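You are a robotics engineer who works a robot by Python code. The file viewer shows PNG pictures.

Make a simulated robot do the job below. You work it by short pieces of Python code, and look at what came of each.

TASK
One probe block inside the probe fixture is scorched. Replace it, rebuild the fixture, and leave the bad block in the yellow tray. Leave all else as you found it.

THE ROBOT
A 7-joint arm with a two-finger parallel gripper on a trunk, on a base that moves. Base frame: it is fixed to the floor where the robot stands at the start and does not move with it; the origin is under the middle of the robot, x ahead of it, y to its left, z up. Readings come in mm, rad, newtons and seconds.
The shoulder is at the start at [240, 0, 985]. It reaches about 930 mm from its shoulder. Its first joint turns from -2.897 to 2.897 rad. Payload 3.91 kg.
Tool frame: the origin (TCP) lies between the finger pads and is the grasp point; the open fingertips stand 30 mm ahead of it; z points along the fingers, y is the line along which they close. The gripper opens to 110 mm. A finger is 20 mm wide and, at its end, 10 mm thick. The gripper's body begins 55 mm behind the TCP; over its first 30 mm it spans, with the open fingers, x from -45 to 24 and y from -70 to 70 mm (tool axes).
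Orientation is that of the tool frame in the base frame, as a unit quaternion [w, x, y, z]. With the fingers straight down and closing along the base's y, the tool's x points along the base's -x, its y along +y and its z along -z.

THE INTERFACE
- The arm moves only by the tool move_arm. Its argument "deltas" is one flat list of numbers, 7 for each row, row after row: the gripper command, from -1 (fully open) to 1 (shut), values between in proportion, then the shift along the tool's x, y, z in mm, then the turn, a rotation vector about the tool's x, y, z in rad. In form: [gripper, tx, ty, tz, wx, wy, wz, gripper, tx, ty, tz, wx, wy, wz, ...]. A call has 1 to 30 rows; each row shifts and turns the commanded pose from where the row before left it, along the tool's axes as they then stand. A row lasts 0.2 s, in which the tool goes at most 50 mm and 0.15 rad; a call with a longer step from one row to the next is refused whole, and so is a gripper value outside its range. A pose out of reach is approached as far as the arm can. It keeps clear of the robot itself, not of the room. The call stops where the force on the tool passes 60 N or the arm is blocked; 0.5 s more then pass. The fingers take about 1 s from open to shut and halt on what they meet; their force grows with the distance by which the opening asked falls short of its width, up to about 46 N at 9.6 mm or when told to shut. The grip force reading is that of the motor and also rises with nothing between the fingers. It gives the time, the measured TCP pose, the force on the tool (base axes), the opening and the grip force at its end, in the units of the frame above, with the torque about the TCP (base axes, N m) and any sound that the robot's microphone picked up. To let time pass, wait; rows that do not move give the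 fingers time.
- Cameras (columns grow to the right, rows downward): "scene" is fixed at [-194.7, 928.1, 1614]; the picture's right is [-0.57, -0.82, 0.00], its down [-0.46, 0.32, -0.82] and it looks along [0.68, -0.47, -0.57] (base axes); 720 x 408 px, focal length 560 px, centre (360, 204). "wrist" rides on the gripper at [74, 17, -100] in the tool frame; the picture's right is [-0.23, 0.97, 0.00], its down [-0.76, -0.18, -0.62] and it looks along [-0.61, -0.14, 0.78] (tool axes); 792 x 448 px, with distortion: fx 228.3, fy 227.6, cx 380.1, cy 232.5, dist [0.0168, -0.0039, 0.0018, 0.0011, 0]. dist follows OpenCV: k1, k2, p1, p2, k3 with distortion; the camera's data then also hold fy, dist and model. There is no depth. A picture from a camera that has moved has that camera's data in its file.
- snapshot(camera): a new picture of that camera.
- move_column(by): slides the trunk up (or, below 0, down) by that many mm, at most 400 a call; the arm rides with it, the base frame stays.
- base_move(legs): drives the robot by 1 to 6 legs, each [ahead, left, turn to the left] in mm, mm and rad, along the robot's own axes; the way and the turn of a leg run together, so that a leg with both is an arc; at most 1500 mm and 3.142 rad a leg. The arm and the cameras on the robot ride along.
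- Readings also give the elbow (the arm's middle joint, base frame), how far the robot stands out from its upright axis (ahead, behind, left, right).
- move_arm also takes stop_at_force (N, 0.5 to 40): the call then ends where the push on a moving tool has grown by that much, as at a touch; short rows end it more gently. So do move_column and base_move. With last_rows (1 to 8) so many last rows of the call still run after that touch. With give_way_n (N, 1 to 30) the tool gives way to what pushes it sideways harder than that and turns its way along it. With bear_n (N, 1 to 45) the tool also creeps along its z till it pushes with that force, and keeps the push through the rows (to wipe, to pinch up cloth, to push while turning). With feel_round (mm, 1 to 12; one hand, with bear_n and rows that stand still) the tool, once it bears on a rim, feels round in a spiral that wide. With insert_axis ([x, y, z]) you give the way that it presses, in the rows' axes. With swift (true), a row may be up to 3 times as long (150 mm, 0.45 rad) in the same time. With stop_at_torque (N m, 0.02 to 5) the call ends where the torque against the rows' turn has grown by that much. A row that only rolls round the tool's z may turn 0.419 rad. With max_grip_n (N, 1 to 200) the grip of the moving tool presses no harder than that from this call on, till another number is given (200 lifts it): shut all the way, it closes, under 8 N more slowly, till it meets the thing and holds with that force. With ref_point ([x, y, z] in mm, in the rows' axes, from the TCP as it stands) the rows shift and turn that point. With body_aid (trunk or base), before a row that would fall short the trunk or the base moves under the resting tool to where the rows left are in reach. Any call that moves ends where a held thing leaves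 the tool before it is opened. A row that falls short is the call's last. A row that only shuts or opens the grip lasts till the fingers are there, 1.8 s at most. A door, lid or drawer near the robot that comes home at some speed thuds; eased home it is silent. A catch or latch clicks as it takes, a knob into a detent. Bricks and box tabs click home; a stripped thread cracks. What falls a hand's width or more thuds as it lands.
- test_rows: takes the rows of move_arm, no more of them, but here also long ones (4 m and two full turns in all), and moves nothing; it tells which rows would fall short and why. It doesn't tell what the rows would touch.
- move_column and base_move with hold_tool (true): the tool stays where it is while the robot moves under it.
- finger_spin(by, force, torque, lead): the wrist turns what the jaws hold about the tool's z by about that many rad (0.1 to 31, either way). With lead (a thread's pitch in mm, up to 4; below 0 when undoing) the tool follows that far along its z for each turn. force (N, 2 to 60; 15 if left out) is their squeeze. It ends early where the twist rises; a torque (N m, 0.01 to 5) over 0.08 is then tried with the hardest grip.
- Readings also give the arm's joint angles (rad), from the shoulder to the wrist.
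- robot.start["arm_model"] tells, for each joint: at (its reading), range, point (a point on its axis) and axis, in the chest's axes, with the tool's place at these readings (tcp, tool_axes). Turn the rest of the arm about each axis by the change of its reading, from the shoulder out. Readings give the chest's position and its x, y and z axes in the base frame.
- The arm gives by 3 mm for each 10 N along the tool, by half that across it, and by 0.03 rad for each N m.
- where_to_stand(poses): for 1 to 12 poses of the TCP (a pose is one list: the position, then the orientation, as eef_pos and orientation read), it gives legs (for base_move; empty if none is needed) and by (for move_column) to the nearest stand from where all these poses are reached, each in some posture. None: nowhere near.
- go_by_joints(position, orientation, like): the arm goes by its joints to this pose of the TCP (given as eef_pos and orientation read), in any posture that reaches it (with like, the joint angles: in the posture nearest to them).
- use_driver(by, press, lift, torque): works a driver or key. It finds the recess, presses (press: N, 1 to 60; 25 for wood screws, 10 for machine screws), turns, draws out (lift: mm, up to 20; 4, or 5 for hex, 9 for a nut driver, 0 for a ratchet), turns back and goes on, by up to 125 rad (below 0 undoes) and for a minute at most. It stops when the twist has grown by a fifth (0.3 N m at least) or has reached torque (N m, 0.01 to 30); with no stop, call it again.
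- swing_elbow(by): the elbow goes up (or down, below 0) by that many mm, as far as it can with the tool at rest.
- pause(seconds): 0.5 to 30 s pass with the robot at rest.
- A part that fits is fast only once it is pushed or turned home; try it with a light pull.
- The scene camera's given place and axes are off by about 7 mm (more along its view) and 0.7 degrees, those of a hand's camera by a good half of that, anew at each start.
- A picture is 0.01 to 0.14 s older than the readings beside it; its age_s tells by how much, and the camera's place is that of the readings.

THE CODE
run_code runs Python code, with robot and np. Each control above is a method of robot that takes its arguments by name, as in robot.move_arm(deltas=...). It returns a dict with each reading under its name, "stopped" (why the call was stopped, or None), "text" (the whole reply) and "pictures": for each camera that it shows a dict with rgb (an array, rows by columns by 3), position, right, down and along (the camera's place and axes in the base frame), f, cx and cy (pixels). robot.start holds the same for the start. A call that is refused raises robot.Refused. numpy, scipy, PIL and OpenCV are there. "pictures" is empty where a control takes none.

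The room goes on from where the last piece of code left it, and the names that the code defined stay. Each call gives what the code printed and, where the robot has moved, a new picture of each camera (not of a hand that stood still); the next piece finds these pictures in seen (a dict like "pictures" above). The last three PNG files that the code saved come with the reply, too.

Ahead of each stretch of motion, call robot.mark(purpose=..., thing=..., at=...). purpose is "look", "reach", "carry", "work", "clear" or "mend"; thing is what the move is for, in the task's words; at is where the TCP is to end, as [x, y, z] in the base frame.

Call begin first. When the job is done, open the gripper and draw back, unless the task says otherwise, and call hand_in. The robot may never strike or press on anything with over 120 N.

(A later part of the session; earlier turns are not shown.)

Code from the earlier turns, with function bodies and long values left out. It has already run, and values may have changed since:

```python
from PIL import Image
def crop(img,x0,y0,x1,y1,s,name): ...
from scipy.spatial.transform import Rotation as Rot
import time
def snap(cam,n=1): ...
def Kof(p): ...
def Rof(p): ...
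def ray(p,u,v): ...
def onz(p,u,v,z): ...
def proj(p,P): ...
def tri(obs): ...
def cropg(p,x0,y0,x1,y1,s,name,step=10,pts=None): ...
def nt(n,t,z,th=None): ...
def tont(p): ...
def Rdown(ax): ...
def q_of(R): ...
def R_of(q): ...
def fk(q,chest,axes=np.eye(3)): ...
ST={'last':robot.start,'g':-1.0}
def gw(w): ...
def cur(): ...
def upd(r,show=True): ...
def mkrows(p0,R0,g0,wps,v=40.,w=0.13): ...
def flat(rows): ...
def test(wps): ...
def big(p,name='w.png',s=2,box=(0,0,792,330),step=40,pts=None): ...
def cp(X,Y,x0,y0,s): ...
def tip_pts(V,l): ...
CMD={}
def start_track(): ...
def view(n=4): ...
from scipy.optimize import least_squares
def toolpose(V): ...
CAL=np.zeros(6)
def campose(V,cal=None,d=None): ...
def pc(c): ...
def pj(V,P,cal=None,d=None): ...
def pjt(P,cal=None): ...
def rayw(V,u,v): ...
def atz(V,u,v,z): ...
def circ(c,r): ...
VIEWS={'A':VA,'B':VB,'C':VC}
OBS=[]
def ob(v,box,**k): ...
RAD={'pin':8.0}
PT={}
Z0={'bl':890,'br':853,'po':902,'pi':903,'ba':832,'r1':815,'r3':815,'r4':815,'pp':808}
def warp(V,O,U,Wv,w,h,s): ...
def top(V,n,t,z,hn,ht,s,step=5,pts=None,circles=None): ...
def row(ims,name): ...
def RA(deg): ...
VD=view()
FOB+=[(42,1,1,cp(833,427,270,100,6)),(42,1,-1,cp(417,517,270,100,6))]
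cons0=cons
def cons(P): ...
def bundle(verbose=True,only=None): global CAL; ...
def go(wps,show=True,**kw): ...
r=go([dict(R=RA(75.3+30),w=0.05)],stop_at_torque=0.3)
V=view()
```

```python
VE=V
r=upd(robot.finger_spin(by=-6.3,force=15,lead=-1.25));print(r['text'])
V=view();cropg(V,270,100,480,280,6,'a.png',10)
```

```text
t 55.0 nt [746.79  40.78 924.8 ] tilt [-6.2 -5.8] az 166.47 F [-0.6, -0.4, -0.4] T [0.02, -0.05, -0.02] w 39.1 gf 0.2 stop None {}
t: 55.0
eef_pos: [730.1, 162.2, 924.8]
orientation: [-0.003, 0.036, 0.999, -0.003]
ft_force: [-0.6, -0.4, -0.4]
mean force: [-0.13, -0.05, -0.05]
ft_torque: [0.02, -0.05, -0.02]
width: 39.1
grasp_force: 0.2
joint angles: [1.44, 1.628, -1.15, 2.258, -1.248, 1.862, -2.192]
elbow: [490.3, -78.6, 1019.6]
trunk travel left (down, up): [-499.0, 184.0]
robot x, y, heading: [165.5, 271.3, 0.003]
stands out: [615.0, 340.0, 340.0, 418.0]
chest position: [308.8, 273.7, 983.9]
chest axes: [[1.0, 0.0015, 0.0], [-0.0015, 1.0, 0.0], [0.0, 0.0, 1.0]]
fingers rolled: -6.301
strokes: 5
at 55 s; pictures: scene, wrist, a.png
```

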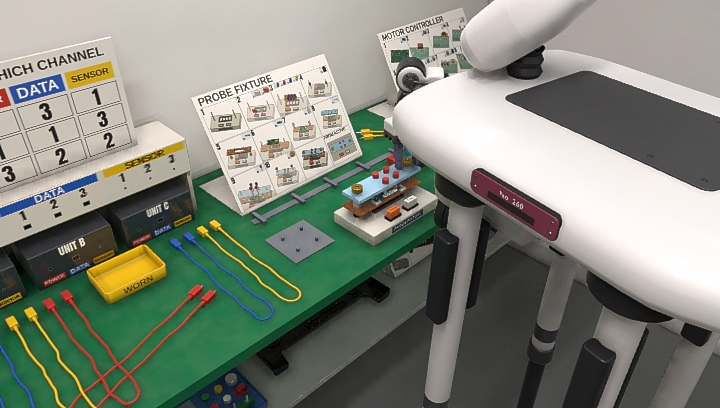

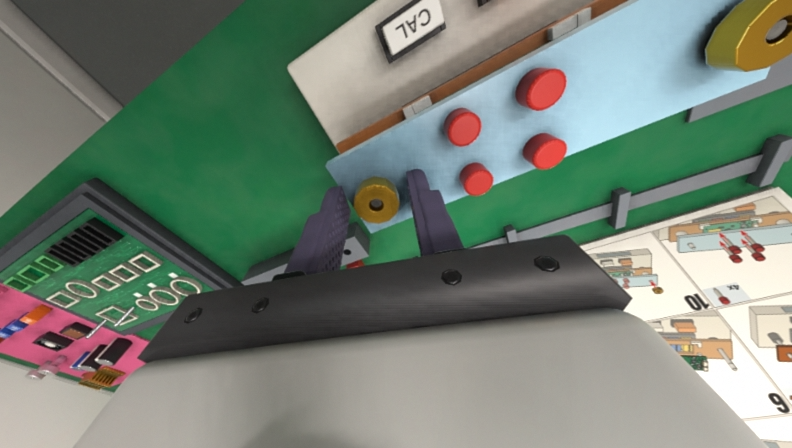

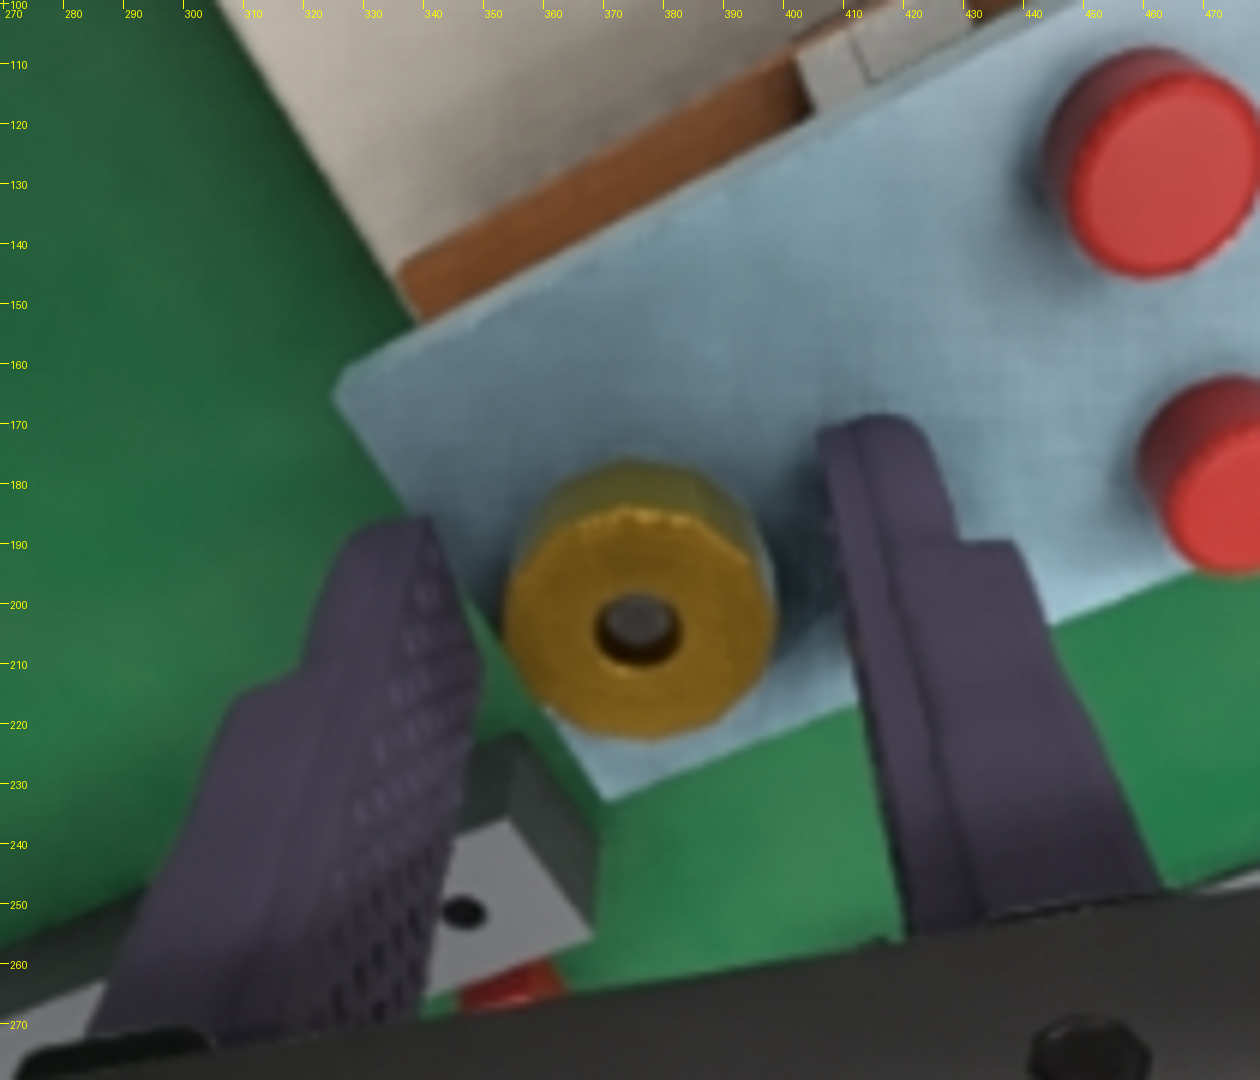

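```python
VF=V
def zoom(V,x0,y0,x1,y1,s,gain=1.0):
    a=np.clip(V['rgb'][y0:y1,x0:x1].astype(float)*gain,0,255).astype(np.uint8)
    return Image.fromarray(a).resize(((x1-x0)*s,(y1-y0)*s),Image.BICUBIC)
row([zoom(v,363,190,391,218,18,2.2) for v in (VD,VE,VF)],'a.png')
print(pjt([[0,0,17.6],[0,0,16.6],[1,0,17.6],[0,1,17.6]]))
cropg(VF,420,50,590,215,6,'b.png',10)
cropg(VE,310,50,450,130,8,'c.png',10)
```

```text
[[375.97250732 202.4415587 ]
 [375.94420589 203.32137208]
 [375.57292254 201.02725042]
 [377.60731189 202.11590124]]
at 55 s; pictures: a.png, b.png, c.png
```

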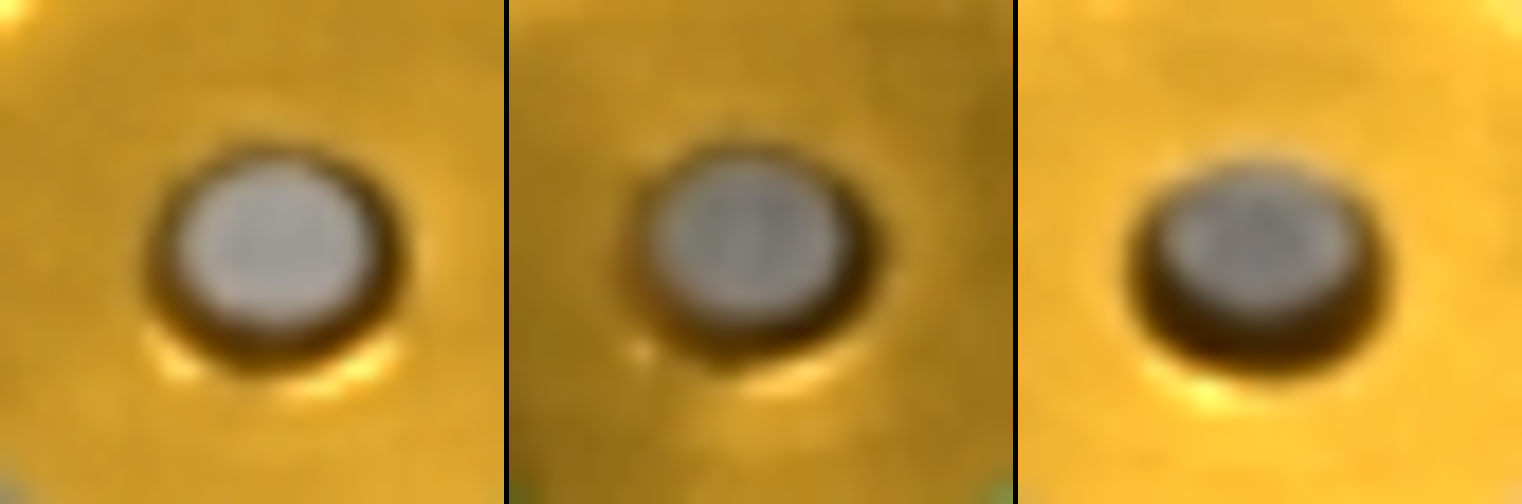

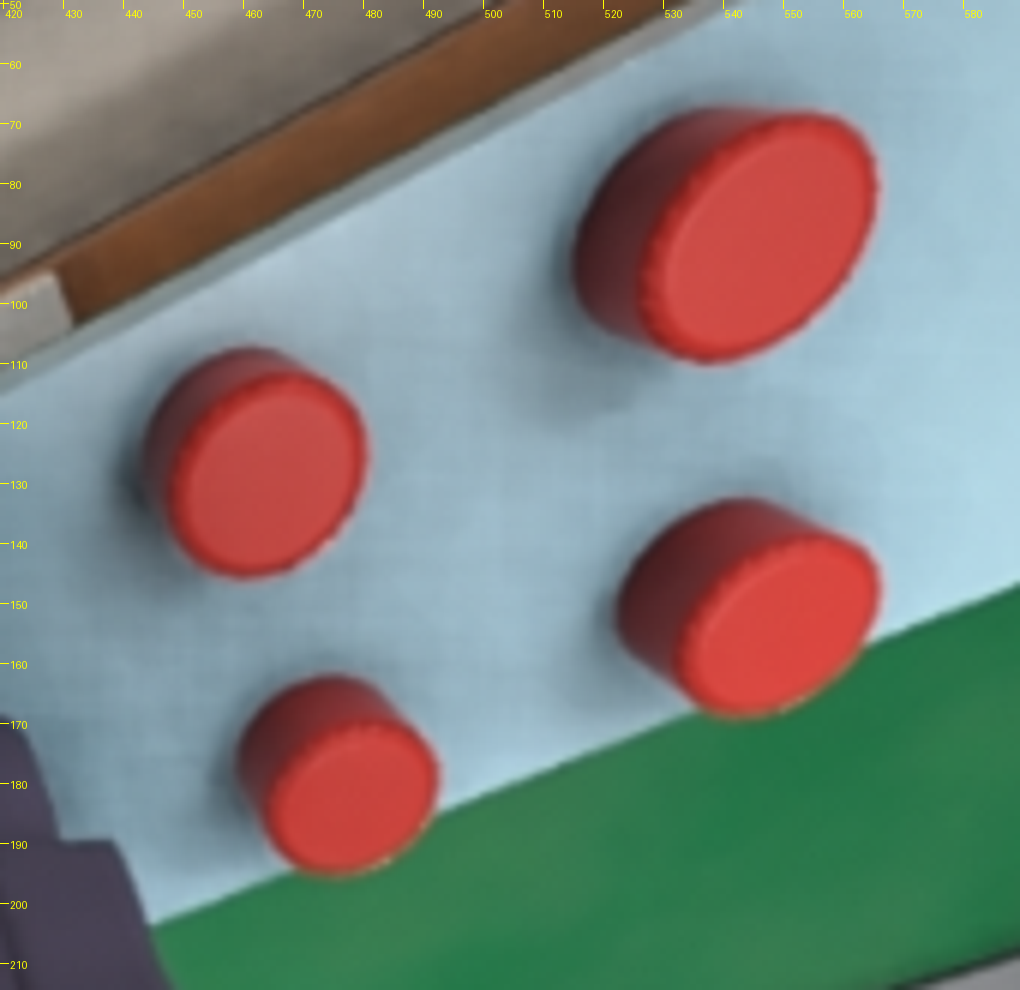

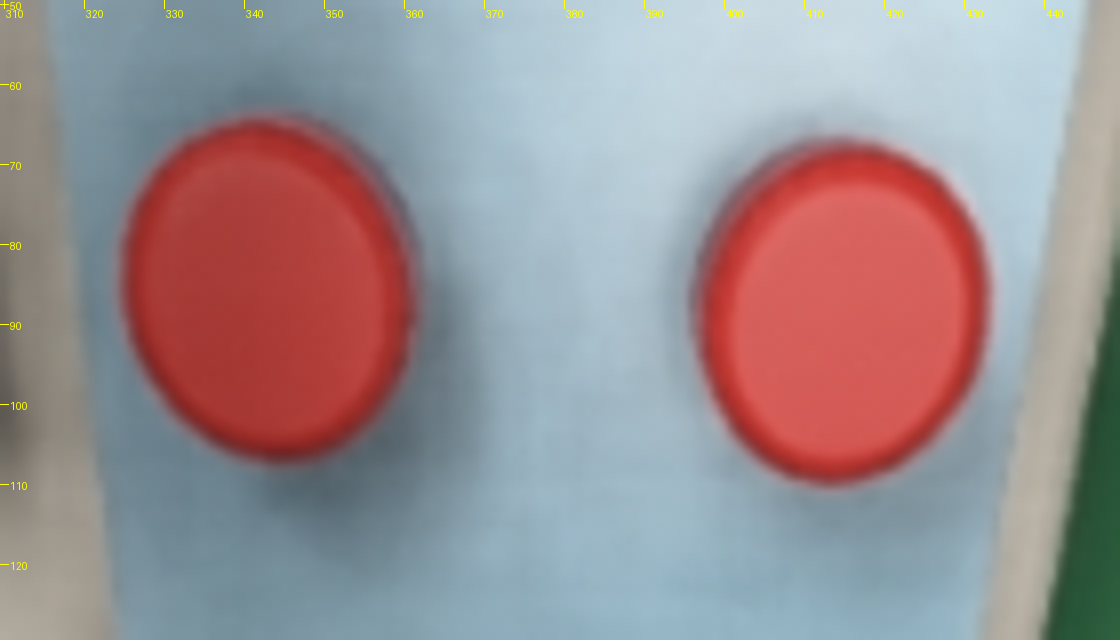

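```python
VIEWS['E']=VE;VIEWS['F']=VF
ob('E',(310,50,8),pinC=(268,292),pinD=(845,315))
ob('E',(270,100,6),postR=(638,620),ba_c=(99,499),ba_d=(958,528),ho_a=(1027,719),ho_b=(1224,724),h1=(1099,811))
ob('F',(420,50,6),pinA=(759,238),pinB=(779,626),pinC=(268,476),pinD=(352,800))
ob('F',(270,100,6),bl_c=(330,397),bl_d=(607,804),h1=(464,913),ho_a=(508,819),ho_b=(594,936))
t0=time.time()
r=upd(robot.finger_spin(by=-25,force=15,lead=-1.4));print(r['text'],time.time()-t0)
V=view();cropg(V,270,100,480,280,6,'a.png',10)
```

```text
t 118.3 nt [748.13  42.78 927.8 ] tilt [ 7.7 -6.4] az -162.58 F [0.6, 0.0, 0.5] T [-0.04, 0.03, -0.02] w 40.5 gf 0.1 stop None {}
t: 118.3
eef_pos: [731.1, 164.4, 927.8]
orientation: [0.003, -0.232, 0.973, -0.004]
ft_force: [0.6, 0.0, 0.5]
mean force: [0.12, 0.09, -0.31]
ft_torque: [-0.04, 0.03, -0.02]
width: 40.5
grasp_force: 0.1
joint angles: [1.367, 1.522, -1.042, 2.243, -1.272, 2.011, -2.681]
elbow: [508.3, -74.0, 968.2]
trunk travel left (down, up): [-485.0, 198.0]
robot x, y, heading: [165.5, 271.3, 0.003]
stands out: [613.0, 340.0, 340.0, 419.0]
chest position: [308.2, 273.2, 969.3]
chest axes: [[1.0, 0.0015, 0.0], [-0.0015, 1.0, 0.0], [0.0, 0.0, 1.0]]
fingers rolled: -8.901
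strokes: 6 49.093902349472046
at 118 s; pictures: scene, wrist, a.png
```

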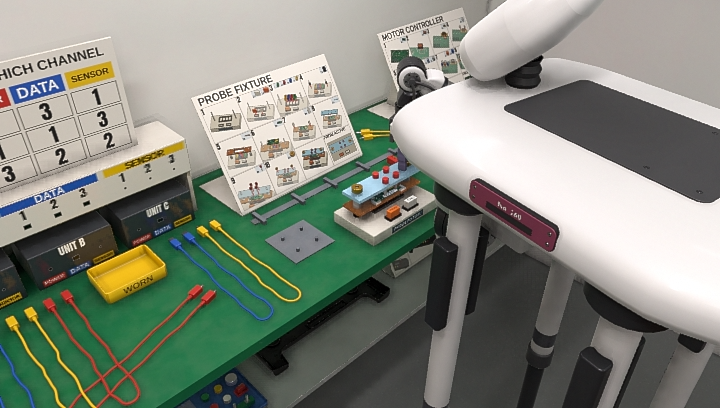

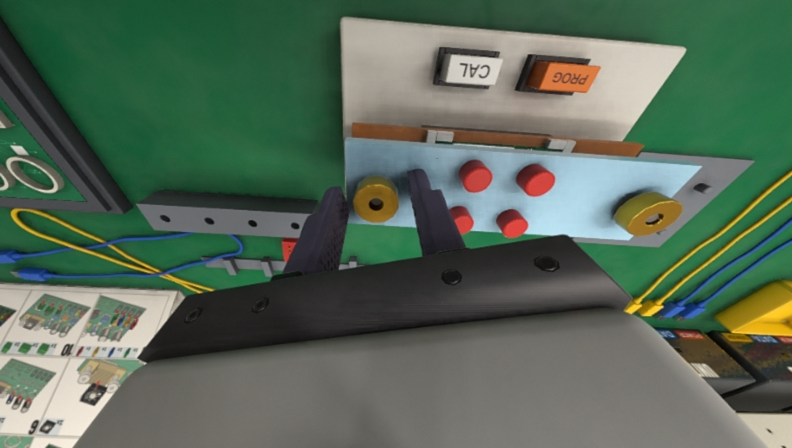

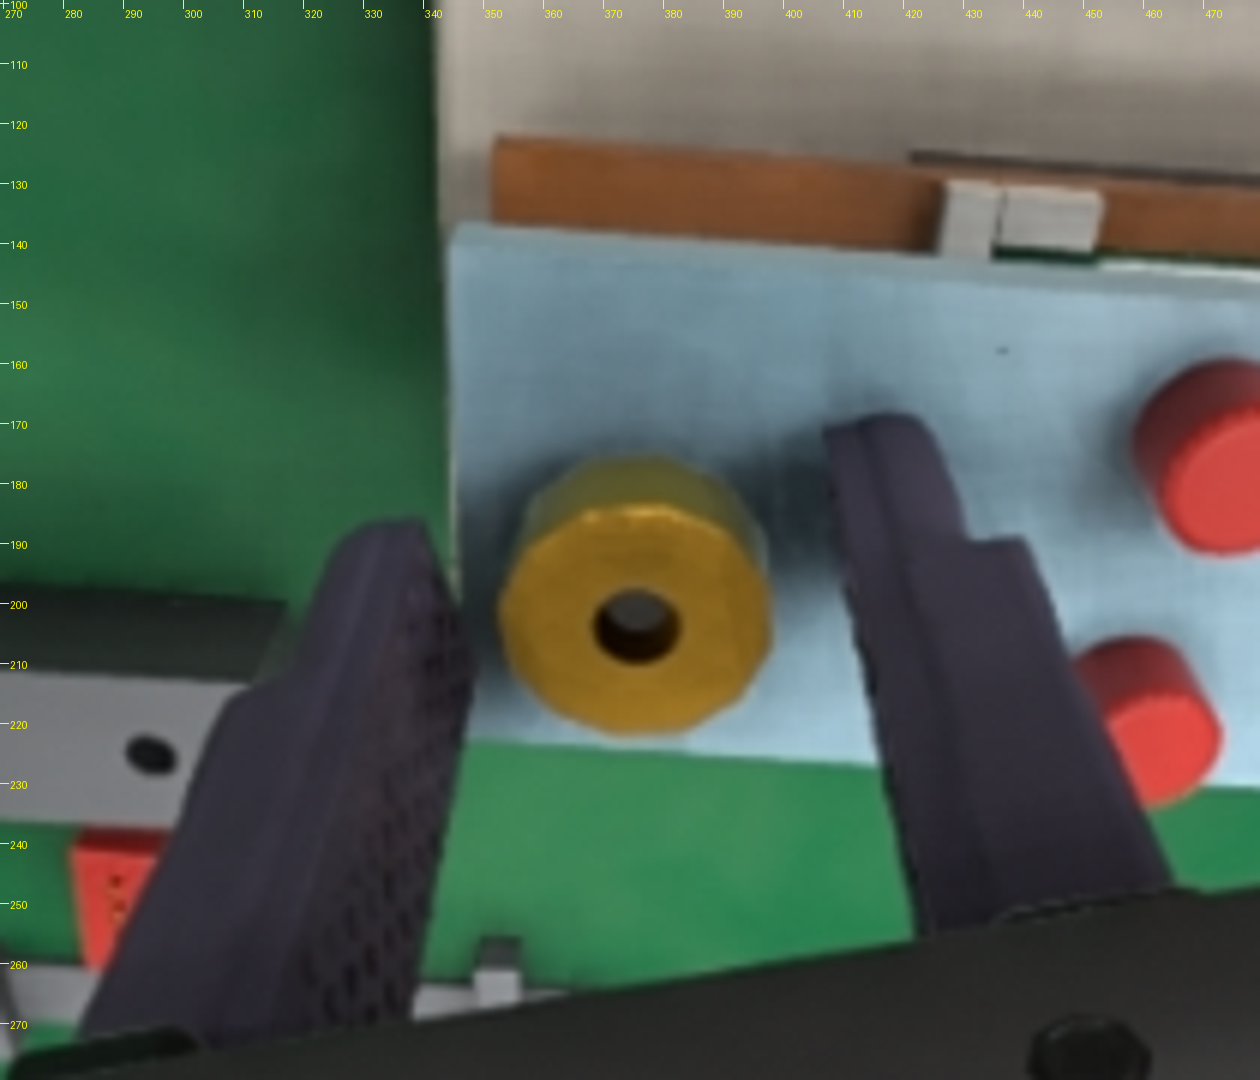

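```python
VG=V
cropg(VG,130,170,350,290,6,'a.png',10)
cropg(VG,420,110,720,260,5,'b.png',10)
row([zoom(v,363,190,391,218,18,2.2) for v in (VE,VF,VG)],'c.png')
```

```text
at 118 s; pictures: a.png, b.png, c.png
```

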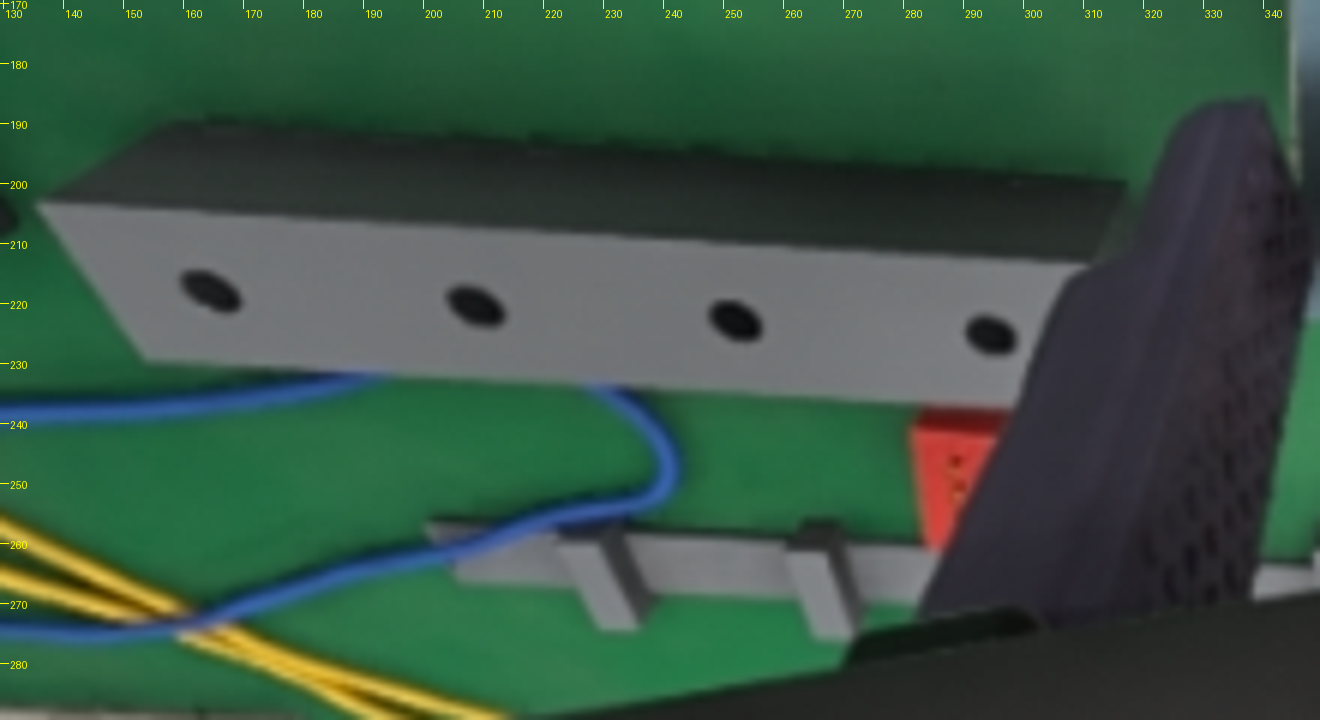

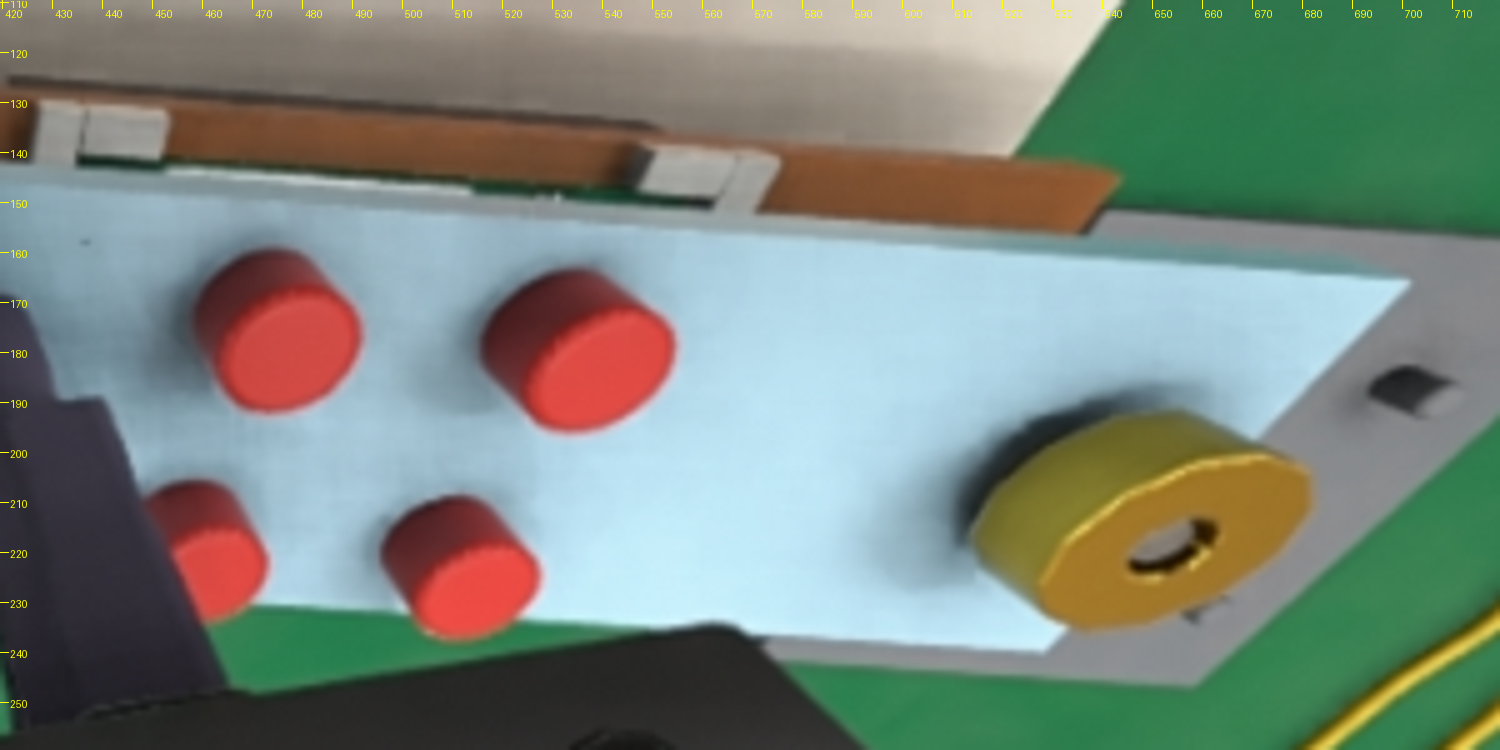

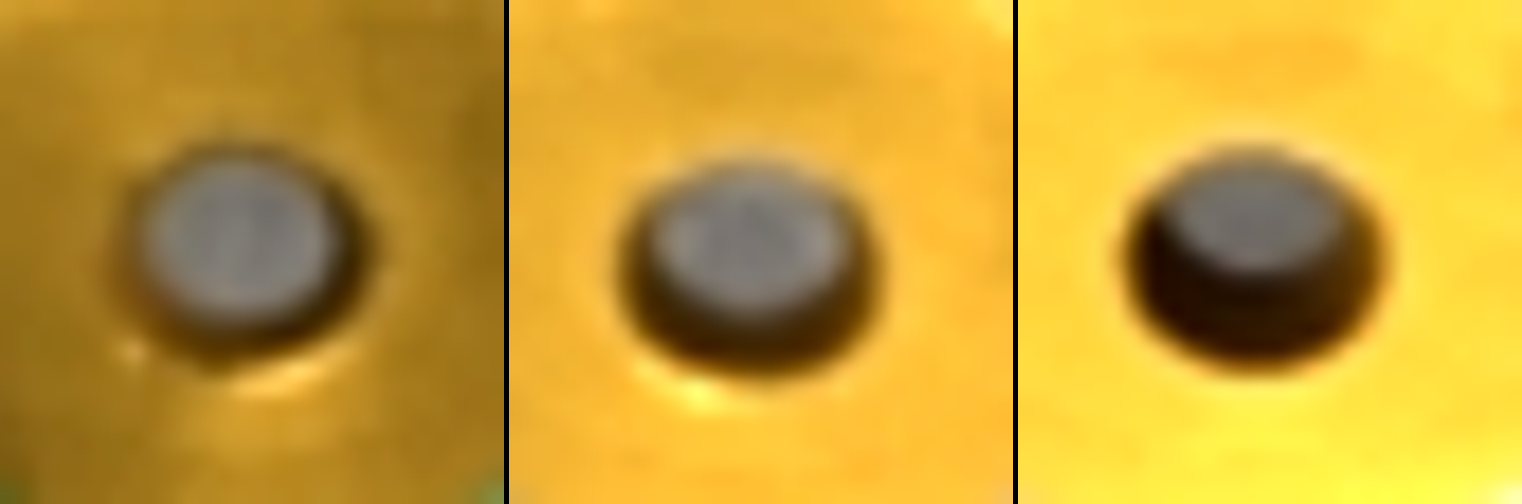

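```python
VIEWS['G']=VG
ob('G',(130,170,6),h1=(991,335),h2=(736,321),h3=(476,307),h4=(211,291),ho_c=(34,202),ho_d=(144,360),r6_d=(599,629),r6_b=(641,631),r6_a=(601,541),r5_a=(827,549),sp_c=(911,429))
ob('G',(420,110,5),bl_a=(1413,280),bl_b=(1045,653),pinA=(600,370),pinB=(476,592),pinC=(288,348),pp_b=(1196,687),br_a=(1124,176),pegA=(1438,400))
ob('G',(270,100,6),bl_c=(447,248))
ob('A',(280,30,5),br_a=(280,1093),pegA=(283,380))
Z0.update(h3=827,h4=827,pe=808)
cons1=cons
def cons(P):
    r=cons1(P)
    for k in('ho_c','ho_d','h3','h4'): r.append((P[k][2]-P['ho_a'][2])/.1)
    r.append((P['br_a'][2]-P['br_b'][2])/.1)
    return r
bundle()
```

```text
cal [-5.83  1.45 -0.32  2.18  2.31  0.11] sd [0.32 0.18 0.5  0.72 1.47 1.34] finger [9.9  0.89] cost 49.9
big [('A', 'bl_b', [-1.7, 0.7]), ('G', 'r5_a', [-0.0, 2.2])]
fing 0.8 cons 1.2
A [-0.31  0.    0.22 -0.12 -0.09 -0.47] [798.06 340.45 966.34]
B [-0.5  -0.19  0.39  0.15  0.35  0.32] [775.85 167.68 963.44]
C [ 0.29  0.01 -0.21  0.22 -0.02 -0.01] [748.47  20.07 965.29]
D [ 0.83  0.31 -0.07 -0.38 -0.27 -0.21] [746.76  42.09 923.99]
E [-0.1   0.02 -0.11  0.    0.16 -0.24] [747.92  41.44 923.96]
F [ 0.09  0.35  0.18 -0.03 -0.07  0.25] [747.73  42.05 924.9 ]
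G [-0.12 -0.56 -0.39  0.1   0.2  -0.1 ] [748.08  42.24 926.73]
bl_a [717.3 232.4 892.7] [0.3 0.4 0.5]
bl_b [775.8 232.9 892.7] [0.3 0.4 0.5]
br_b [775.5 232.7 854.8] [0.3 0.4 0.6]
postL [746.4 212.7 907.6] [0.4 0.4 0.8]
pinA [731.  135.4 904.3] [0.2 0.3 0.5]
pinB [763.4 135.6 904.4] [0.3 0.3 0.5]
pinC [731.3  99.1 904.2] [0.2 0.3 0.5]
pinD [763.5  99.3 904.4] [0.2 0.3 0.5]
ba_c [663.1  11.9 828. ] [1.  1.1 2. ]
ba_d [797.9  12.9 827.9] [0.5 1.  2. ]
ba_a [661.7 241.9 827.9] [1.3 0.7 2. ]
ba_b [796.3 242.9 827.9] [0.6 0.6 2.1]
postR [747.8  41.9 907.6] [0.2 0.4 0.8]
bl_c [718.7  21.4 892.7] [0.2 0.3 0.5]
bl_d [777.2  21.8 892.7] [0.3 0.3 0.5]
r4_b [953.3  22.9 810.2] [0.7 0.4 0.8]
r4_d [953.5  13.4 810.2] [0.7 0.4 0.8]
r4_a [903.7  22.8 810.2] [0.6 0.4 0.8]
r4_c [903.8  13.1 810.3] [0.6 0.4 0.8]
r3_a [902.6 143.1 810.2] [0.6 0.4 0.8]
r3_c [902.8 133.6 810.2] [0.6 0.5 0.8]
r3_b [952.5 143.4 810.2] [0.8 0.5 0.8]
r3_d [952.7 133.9 810.3] [0.7 0.5 0.8]
r1_a [900.3 372.7 810.2] [0.6 0.5 0.8]
r1_c [900.5 363.3 810.2] [0.6 0.5 0.8]
r1_b [949.9 373.4 810.2] [0.7 0.6 0.8]
r1_d [950.1 364.  810.2] [0.7 0.6 0.8]
pp_a [734.3 406.6 802.7] [0.6 0.6 0.8]
pp_b [849.3 407.7 802.7] [0.5 0.6 0.8]
pp_d [850.3 293.  802.7] [0.4 0.5 0.8]
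pp_c [735.4 292.  802.7] [0.5 0.6 0.8]
ho_a [816.6 -23.3 827.9] [0.4 0.5 0.8]
ho_b [850.9 -23.  827.9] [0.4 0.5 0.8]
h1 [833.8 -43.3 827.9] [0.4 0.5 0.8]
h2 [834.3 -88.6 827.9] [0.5 0.6 0.8]
sp_a [868.1 -49.1 818.4] [0.6 0.7 1. ]
sp_b [903.8 -52.1 818.4] [0.7 0.8 1.1]
sp_c [866.9 -67.4 818.4] [0.6 0.7 1. ]
sp_d [902.6 -70.5 818.4] [0.7 0.8 1.1]
r5_a [914.  -97.6 810.2] [0.6 0.7 0.8]
r5_b [944.  -97.6 810.2] [0.7 0.7 0.8]
r5_d [ 944.4 -107.3  810.2] [0.7 0.8 0.8]
r6_a [ 914.5 -147.5  810.2] [0.7 0.8 0.8]
r6_b [ 944.2 -147.9  810.2] [0.7 0.8 0.8]
r6_d [ 944.5 -157.4  810.2] [0.7 0.9 0.8]
h3 [ 835.  -134.4  827.9] [0.7 0.8 0.8]
h4 [ 835.1 -179.8  827.9] [0.7 1.  0.8]
ho_c [ 818.2 -200.2  827.9] [0.7 1.1 0.8]
ho_d [ 852.4 -200.1  827.9] [0.8 1.1 0.8]
br_a [717.3 232.1 854.8] [0.3 0.5 0.6]
pegA [764.7 377.2 811.2] [0.5 0.5 0.7]
at 118 s; pictures: none, as the robot has not moved
```

```python
def Ftxt(r):
    return r.get('mean force',r['ft_force'])
def roll(deg_from,deg_to,**k):
    # waypoints for a roll between two azimuths (split so that no piece exceeds 90 deg)
    n=int(np.ceil(abs(deg_to-deg_from)/90));return [dict(R=RA(deg_from+(deg_to-deg_from)*(i+1)/n),w=0.33,**k) for i in range(n)]
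p,R=cur();CMD['p']=nt(748.1,42.3,927.2);CMD['R']=R;ST['g']=gw(40.5)
NR=np.array([747.8,41.9])
robot.mark(purpose='work',thing='right nut of the probe fixture',at=list(nt(*NR,927.5)))
rows,_,_,_=mkrows(CMD['p'],CMD['R'],ST['g'],[dict(p=nt(*NR,927.5),R=RA(190),g=gw(38))]+roll(190,47))
print(robot.test_rows(deltas=flat(rows))['text'])
r=go([dict(p=nt(*NR,927.5),R=RA(190),g=gw(38))]+roll(190,47))
print(r['elbow'],r["joints allow a turn about the tool's z of"] if "joints allow a turn about the tool's z of" in r else '')
V=view();cropg(V,270,100,480,280,6,'a.png',10,pjt([[0,0,17.0]]))
```

```text
every row is in reach
t 120.6 nt [747.99  41.29 927.4 ] tilt [-2.7  0.8] az 46.65 F [-0.2, -0.8, -0.8] T [-0.02, -0.02, 0.0] w 37.6 gf 0.0 stop None {}
   err [ 0.19 -0.61 -0.1 ] [ 1.2  2.5 -6.1] q [1.546, 1.897, -1.225, 2.236, -1.101, 1.627, -0.216]
[448.9, -63.9, 1096.0] [0.349, -2.793]
at 121 s; pictures: scene, wrist, a.png
```

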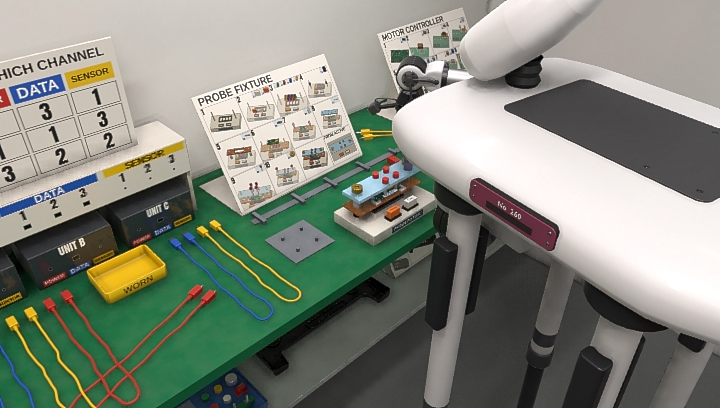

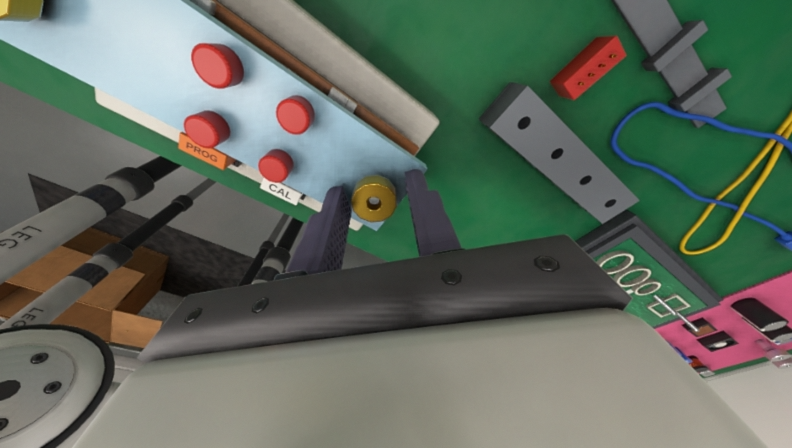

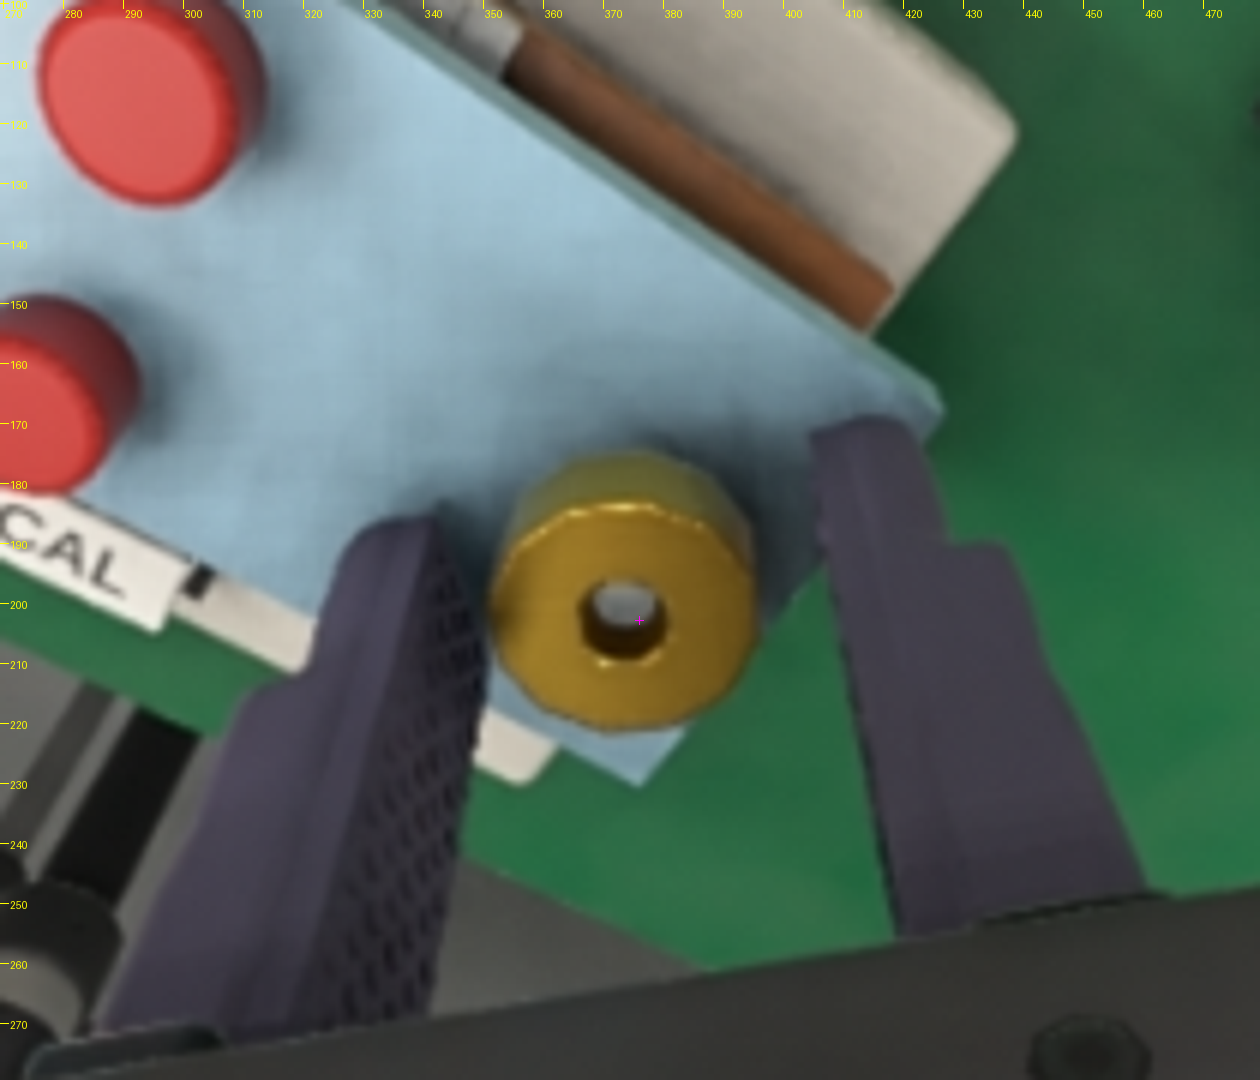

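```python
VH=V
def undo_stroke(c,z,a0,a1,pre=2.0,show=True):
    dz=(a1-a0)/360*1.5
    r=go([dict(p=nt(*c,z),g=1)],show=False,max_grip_n=20) if np.linalg.norm(CMD['p']-nt(*c,z))>1e-6 else None
    am=(a0+a1)/2
    r=go([dict(g=1),dict(p=nt(*c,z+dz/2+pre*0.6),R=RA(am),w=0.33),dict(p=nt(*c,z+dz+pre),R=RA(a1),w=0.33),dict(n=2)],show=show,max_grip_n=20)
    return r,z+dz
r,zz=undo_stroke(NR,927.5,47,197)
V=view();cropg(V,270,100,480,280,6,'a.png',10,pjt([[0,0,17.0]]))
```

```text
t 123.7 nt [748.69  41.27 927.1 ] tilt [-1.4  5.8] az -162.8 F [1.0, 4.3, -2.3] T [0.06, -0.04, 0.01] w 25.7 gf 16.9 stop None {}
   err [ 0.89 -0.63 -3.02] [6.  0.4 3.5] q [1.491, 1.765, -1.161, 2.232, -1.155, 1.759, -2.78]
   >> {'mean force: [0.99, 3.07, -3.08]'}
at 124 s; pictures: scene, wrist, a.png
```

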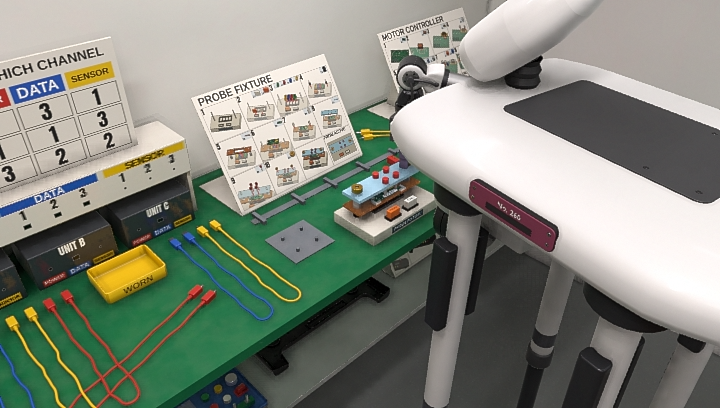

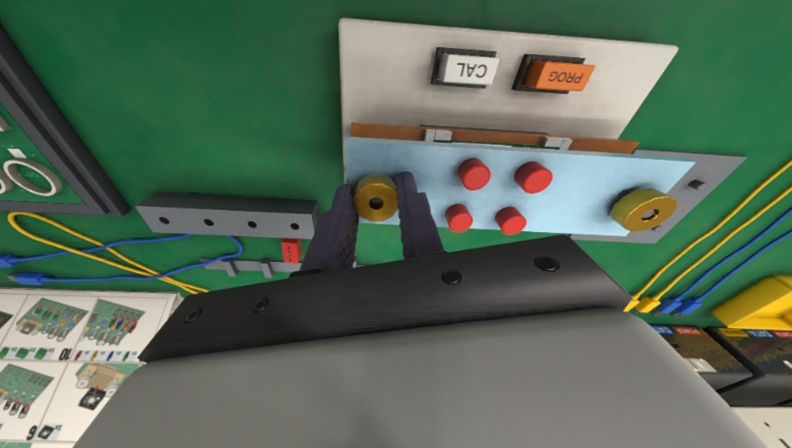

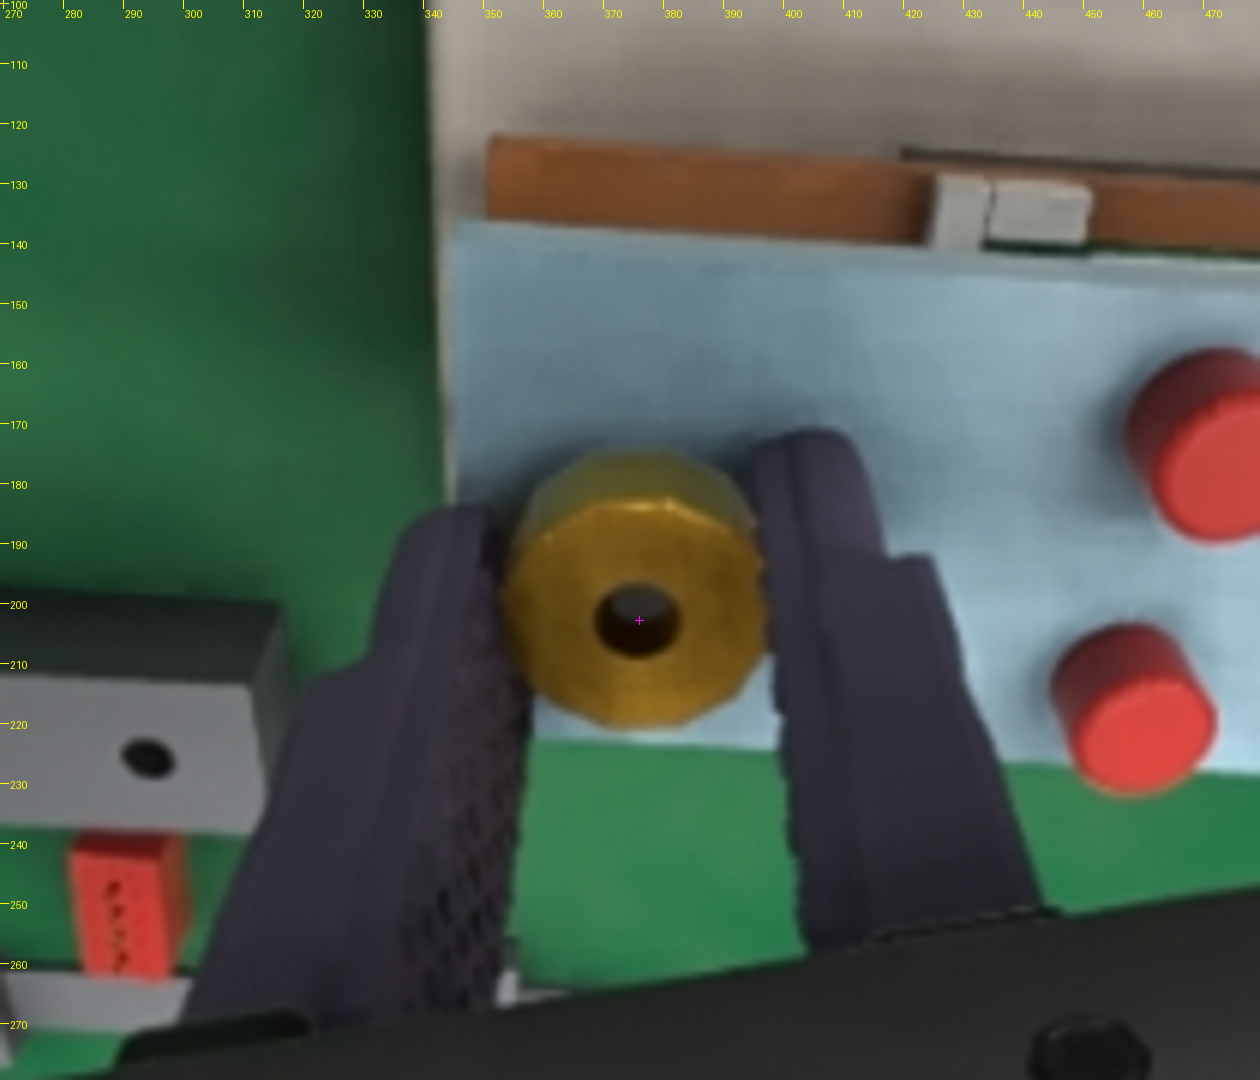

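```python
def mf(r):
    import re
    m=re.search(r'mean force: \[(.*?)\]',r['text'])
    return np.array([float(x) for x in m.group(1).split(',')]) if m else np.array(r['ft_force'])
def next_undo(c,z,a0,a1,pre=2.6):
    dz=(a1-a0)/360*1.5;am=(a0+a1)/2
    wps=[dict(p=nt(*c,z),g=1),dict(g=gw(37))]+roll(a1,a0)+[dict(g=1),dict(p=nt(*c,z+dz/2+pre*0.6),R=RA(am),w=0.33),dict(p=nt(*c,z+dz+pre),R=RA(a1),w=0.33),dict(n=2)]
    r=go(wps,max_grip_n=20)
    return r,z+dz
NC=np.array([747.8,42.5]);turnsR=15.72+np.radians(150)
for i in range(4):
    r,zz=next_undo(NC,zz,47,197);turnsR+=np.radians(150)
    f=mf(r)
    if r['stopped'] or f[2]>-1.5 or np.hypot(*f[:2])>10: break
print(zz,turnsR/2/np.pi)
V=view();cropg(V,270,100,480,280,6,'a.png',10,pjt([[0,0,17.0]]))
```

```text
t 129.7 nt [748.28  41.24 927.6 ] tilt [-1.9 -0.5] az -162.69 F [-2.3, 0.8, -6.4] T [0.0, -0.05, -0.05] w 26.1 gf 16.7 stop None {}
   err [ 0.48 -1.26 -3.75] [-0.1  2.   5.4] q [1.47, 1.724, -1.143, 2.234, -1.176, 1.805, -2.761]
   >> {'mean force: [-1.1, 0.35, -6.45]'}
t 135.5 nt [748.27  41.14 927.6 ] tilt [-4.8  3. ] az -162.91 F [-5.1, 0.3, -6.3] T [-0.05, 0.1, -0.04] w 24.6 gf 16.6 stop None {}
   err [ 0.47 -1.36 -4.38] [3.7 4.3 1.5] q [1.475, 1.735, -1.147, 2.232, -1.169, 1.794, -2.765]
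   >> {'mean force: [-5.68, 0.33, -6.08]'}
t 141.4 nt [747.77  42.44 930.9 ] tilt [1.9 0.5] az -162.69 F [-0.2, -0.6, -1.5] T [0.04, 0.03, 0.0] w 25.9 gf 17.6 stop None {}
   err [-0.03 -0.06 -1.7 ] [ 0.1 -2.   5.4] q [1.466, 1.721, -1.134, 2.229, -1.175, 1.81, -2.759]
   >> {'mean force: [0.04, -0.36, -0.29]'}
930.0 4.168582372071262
at 141 s; pictures: scene, wrist, a.png
```

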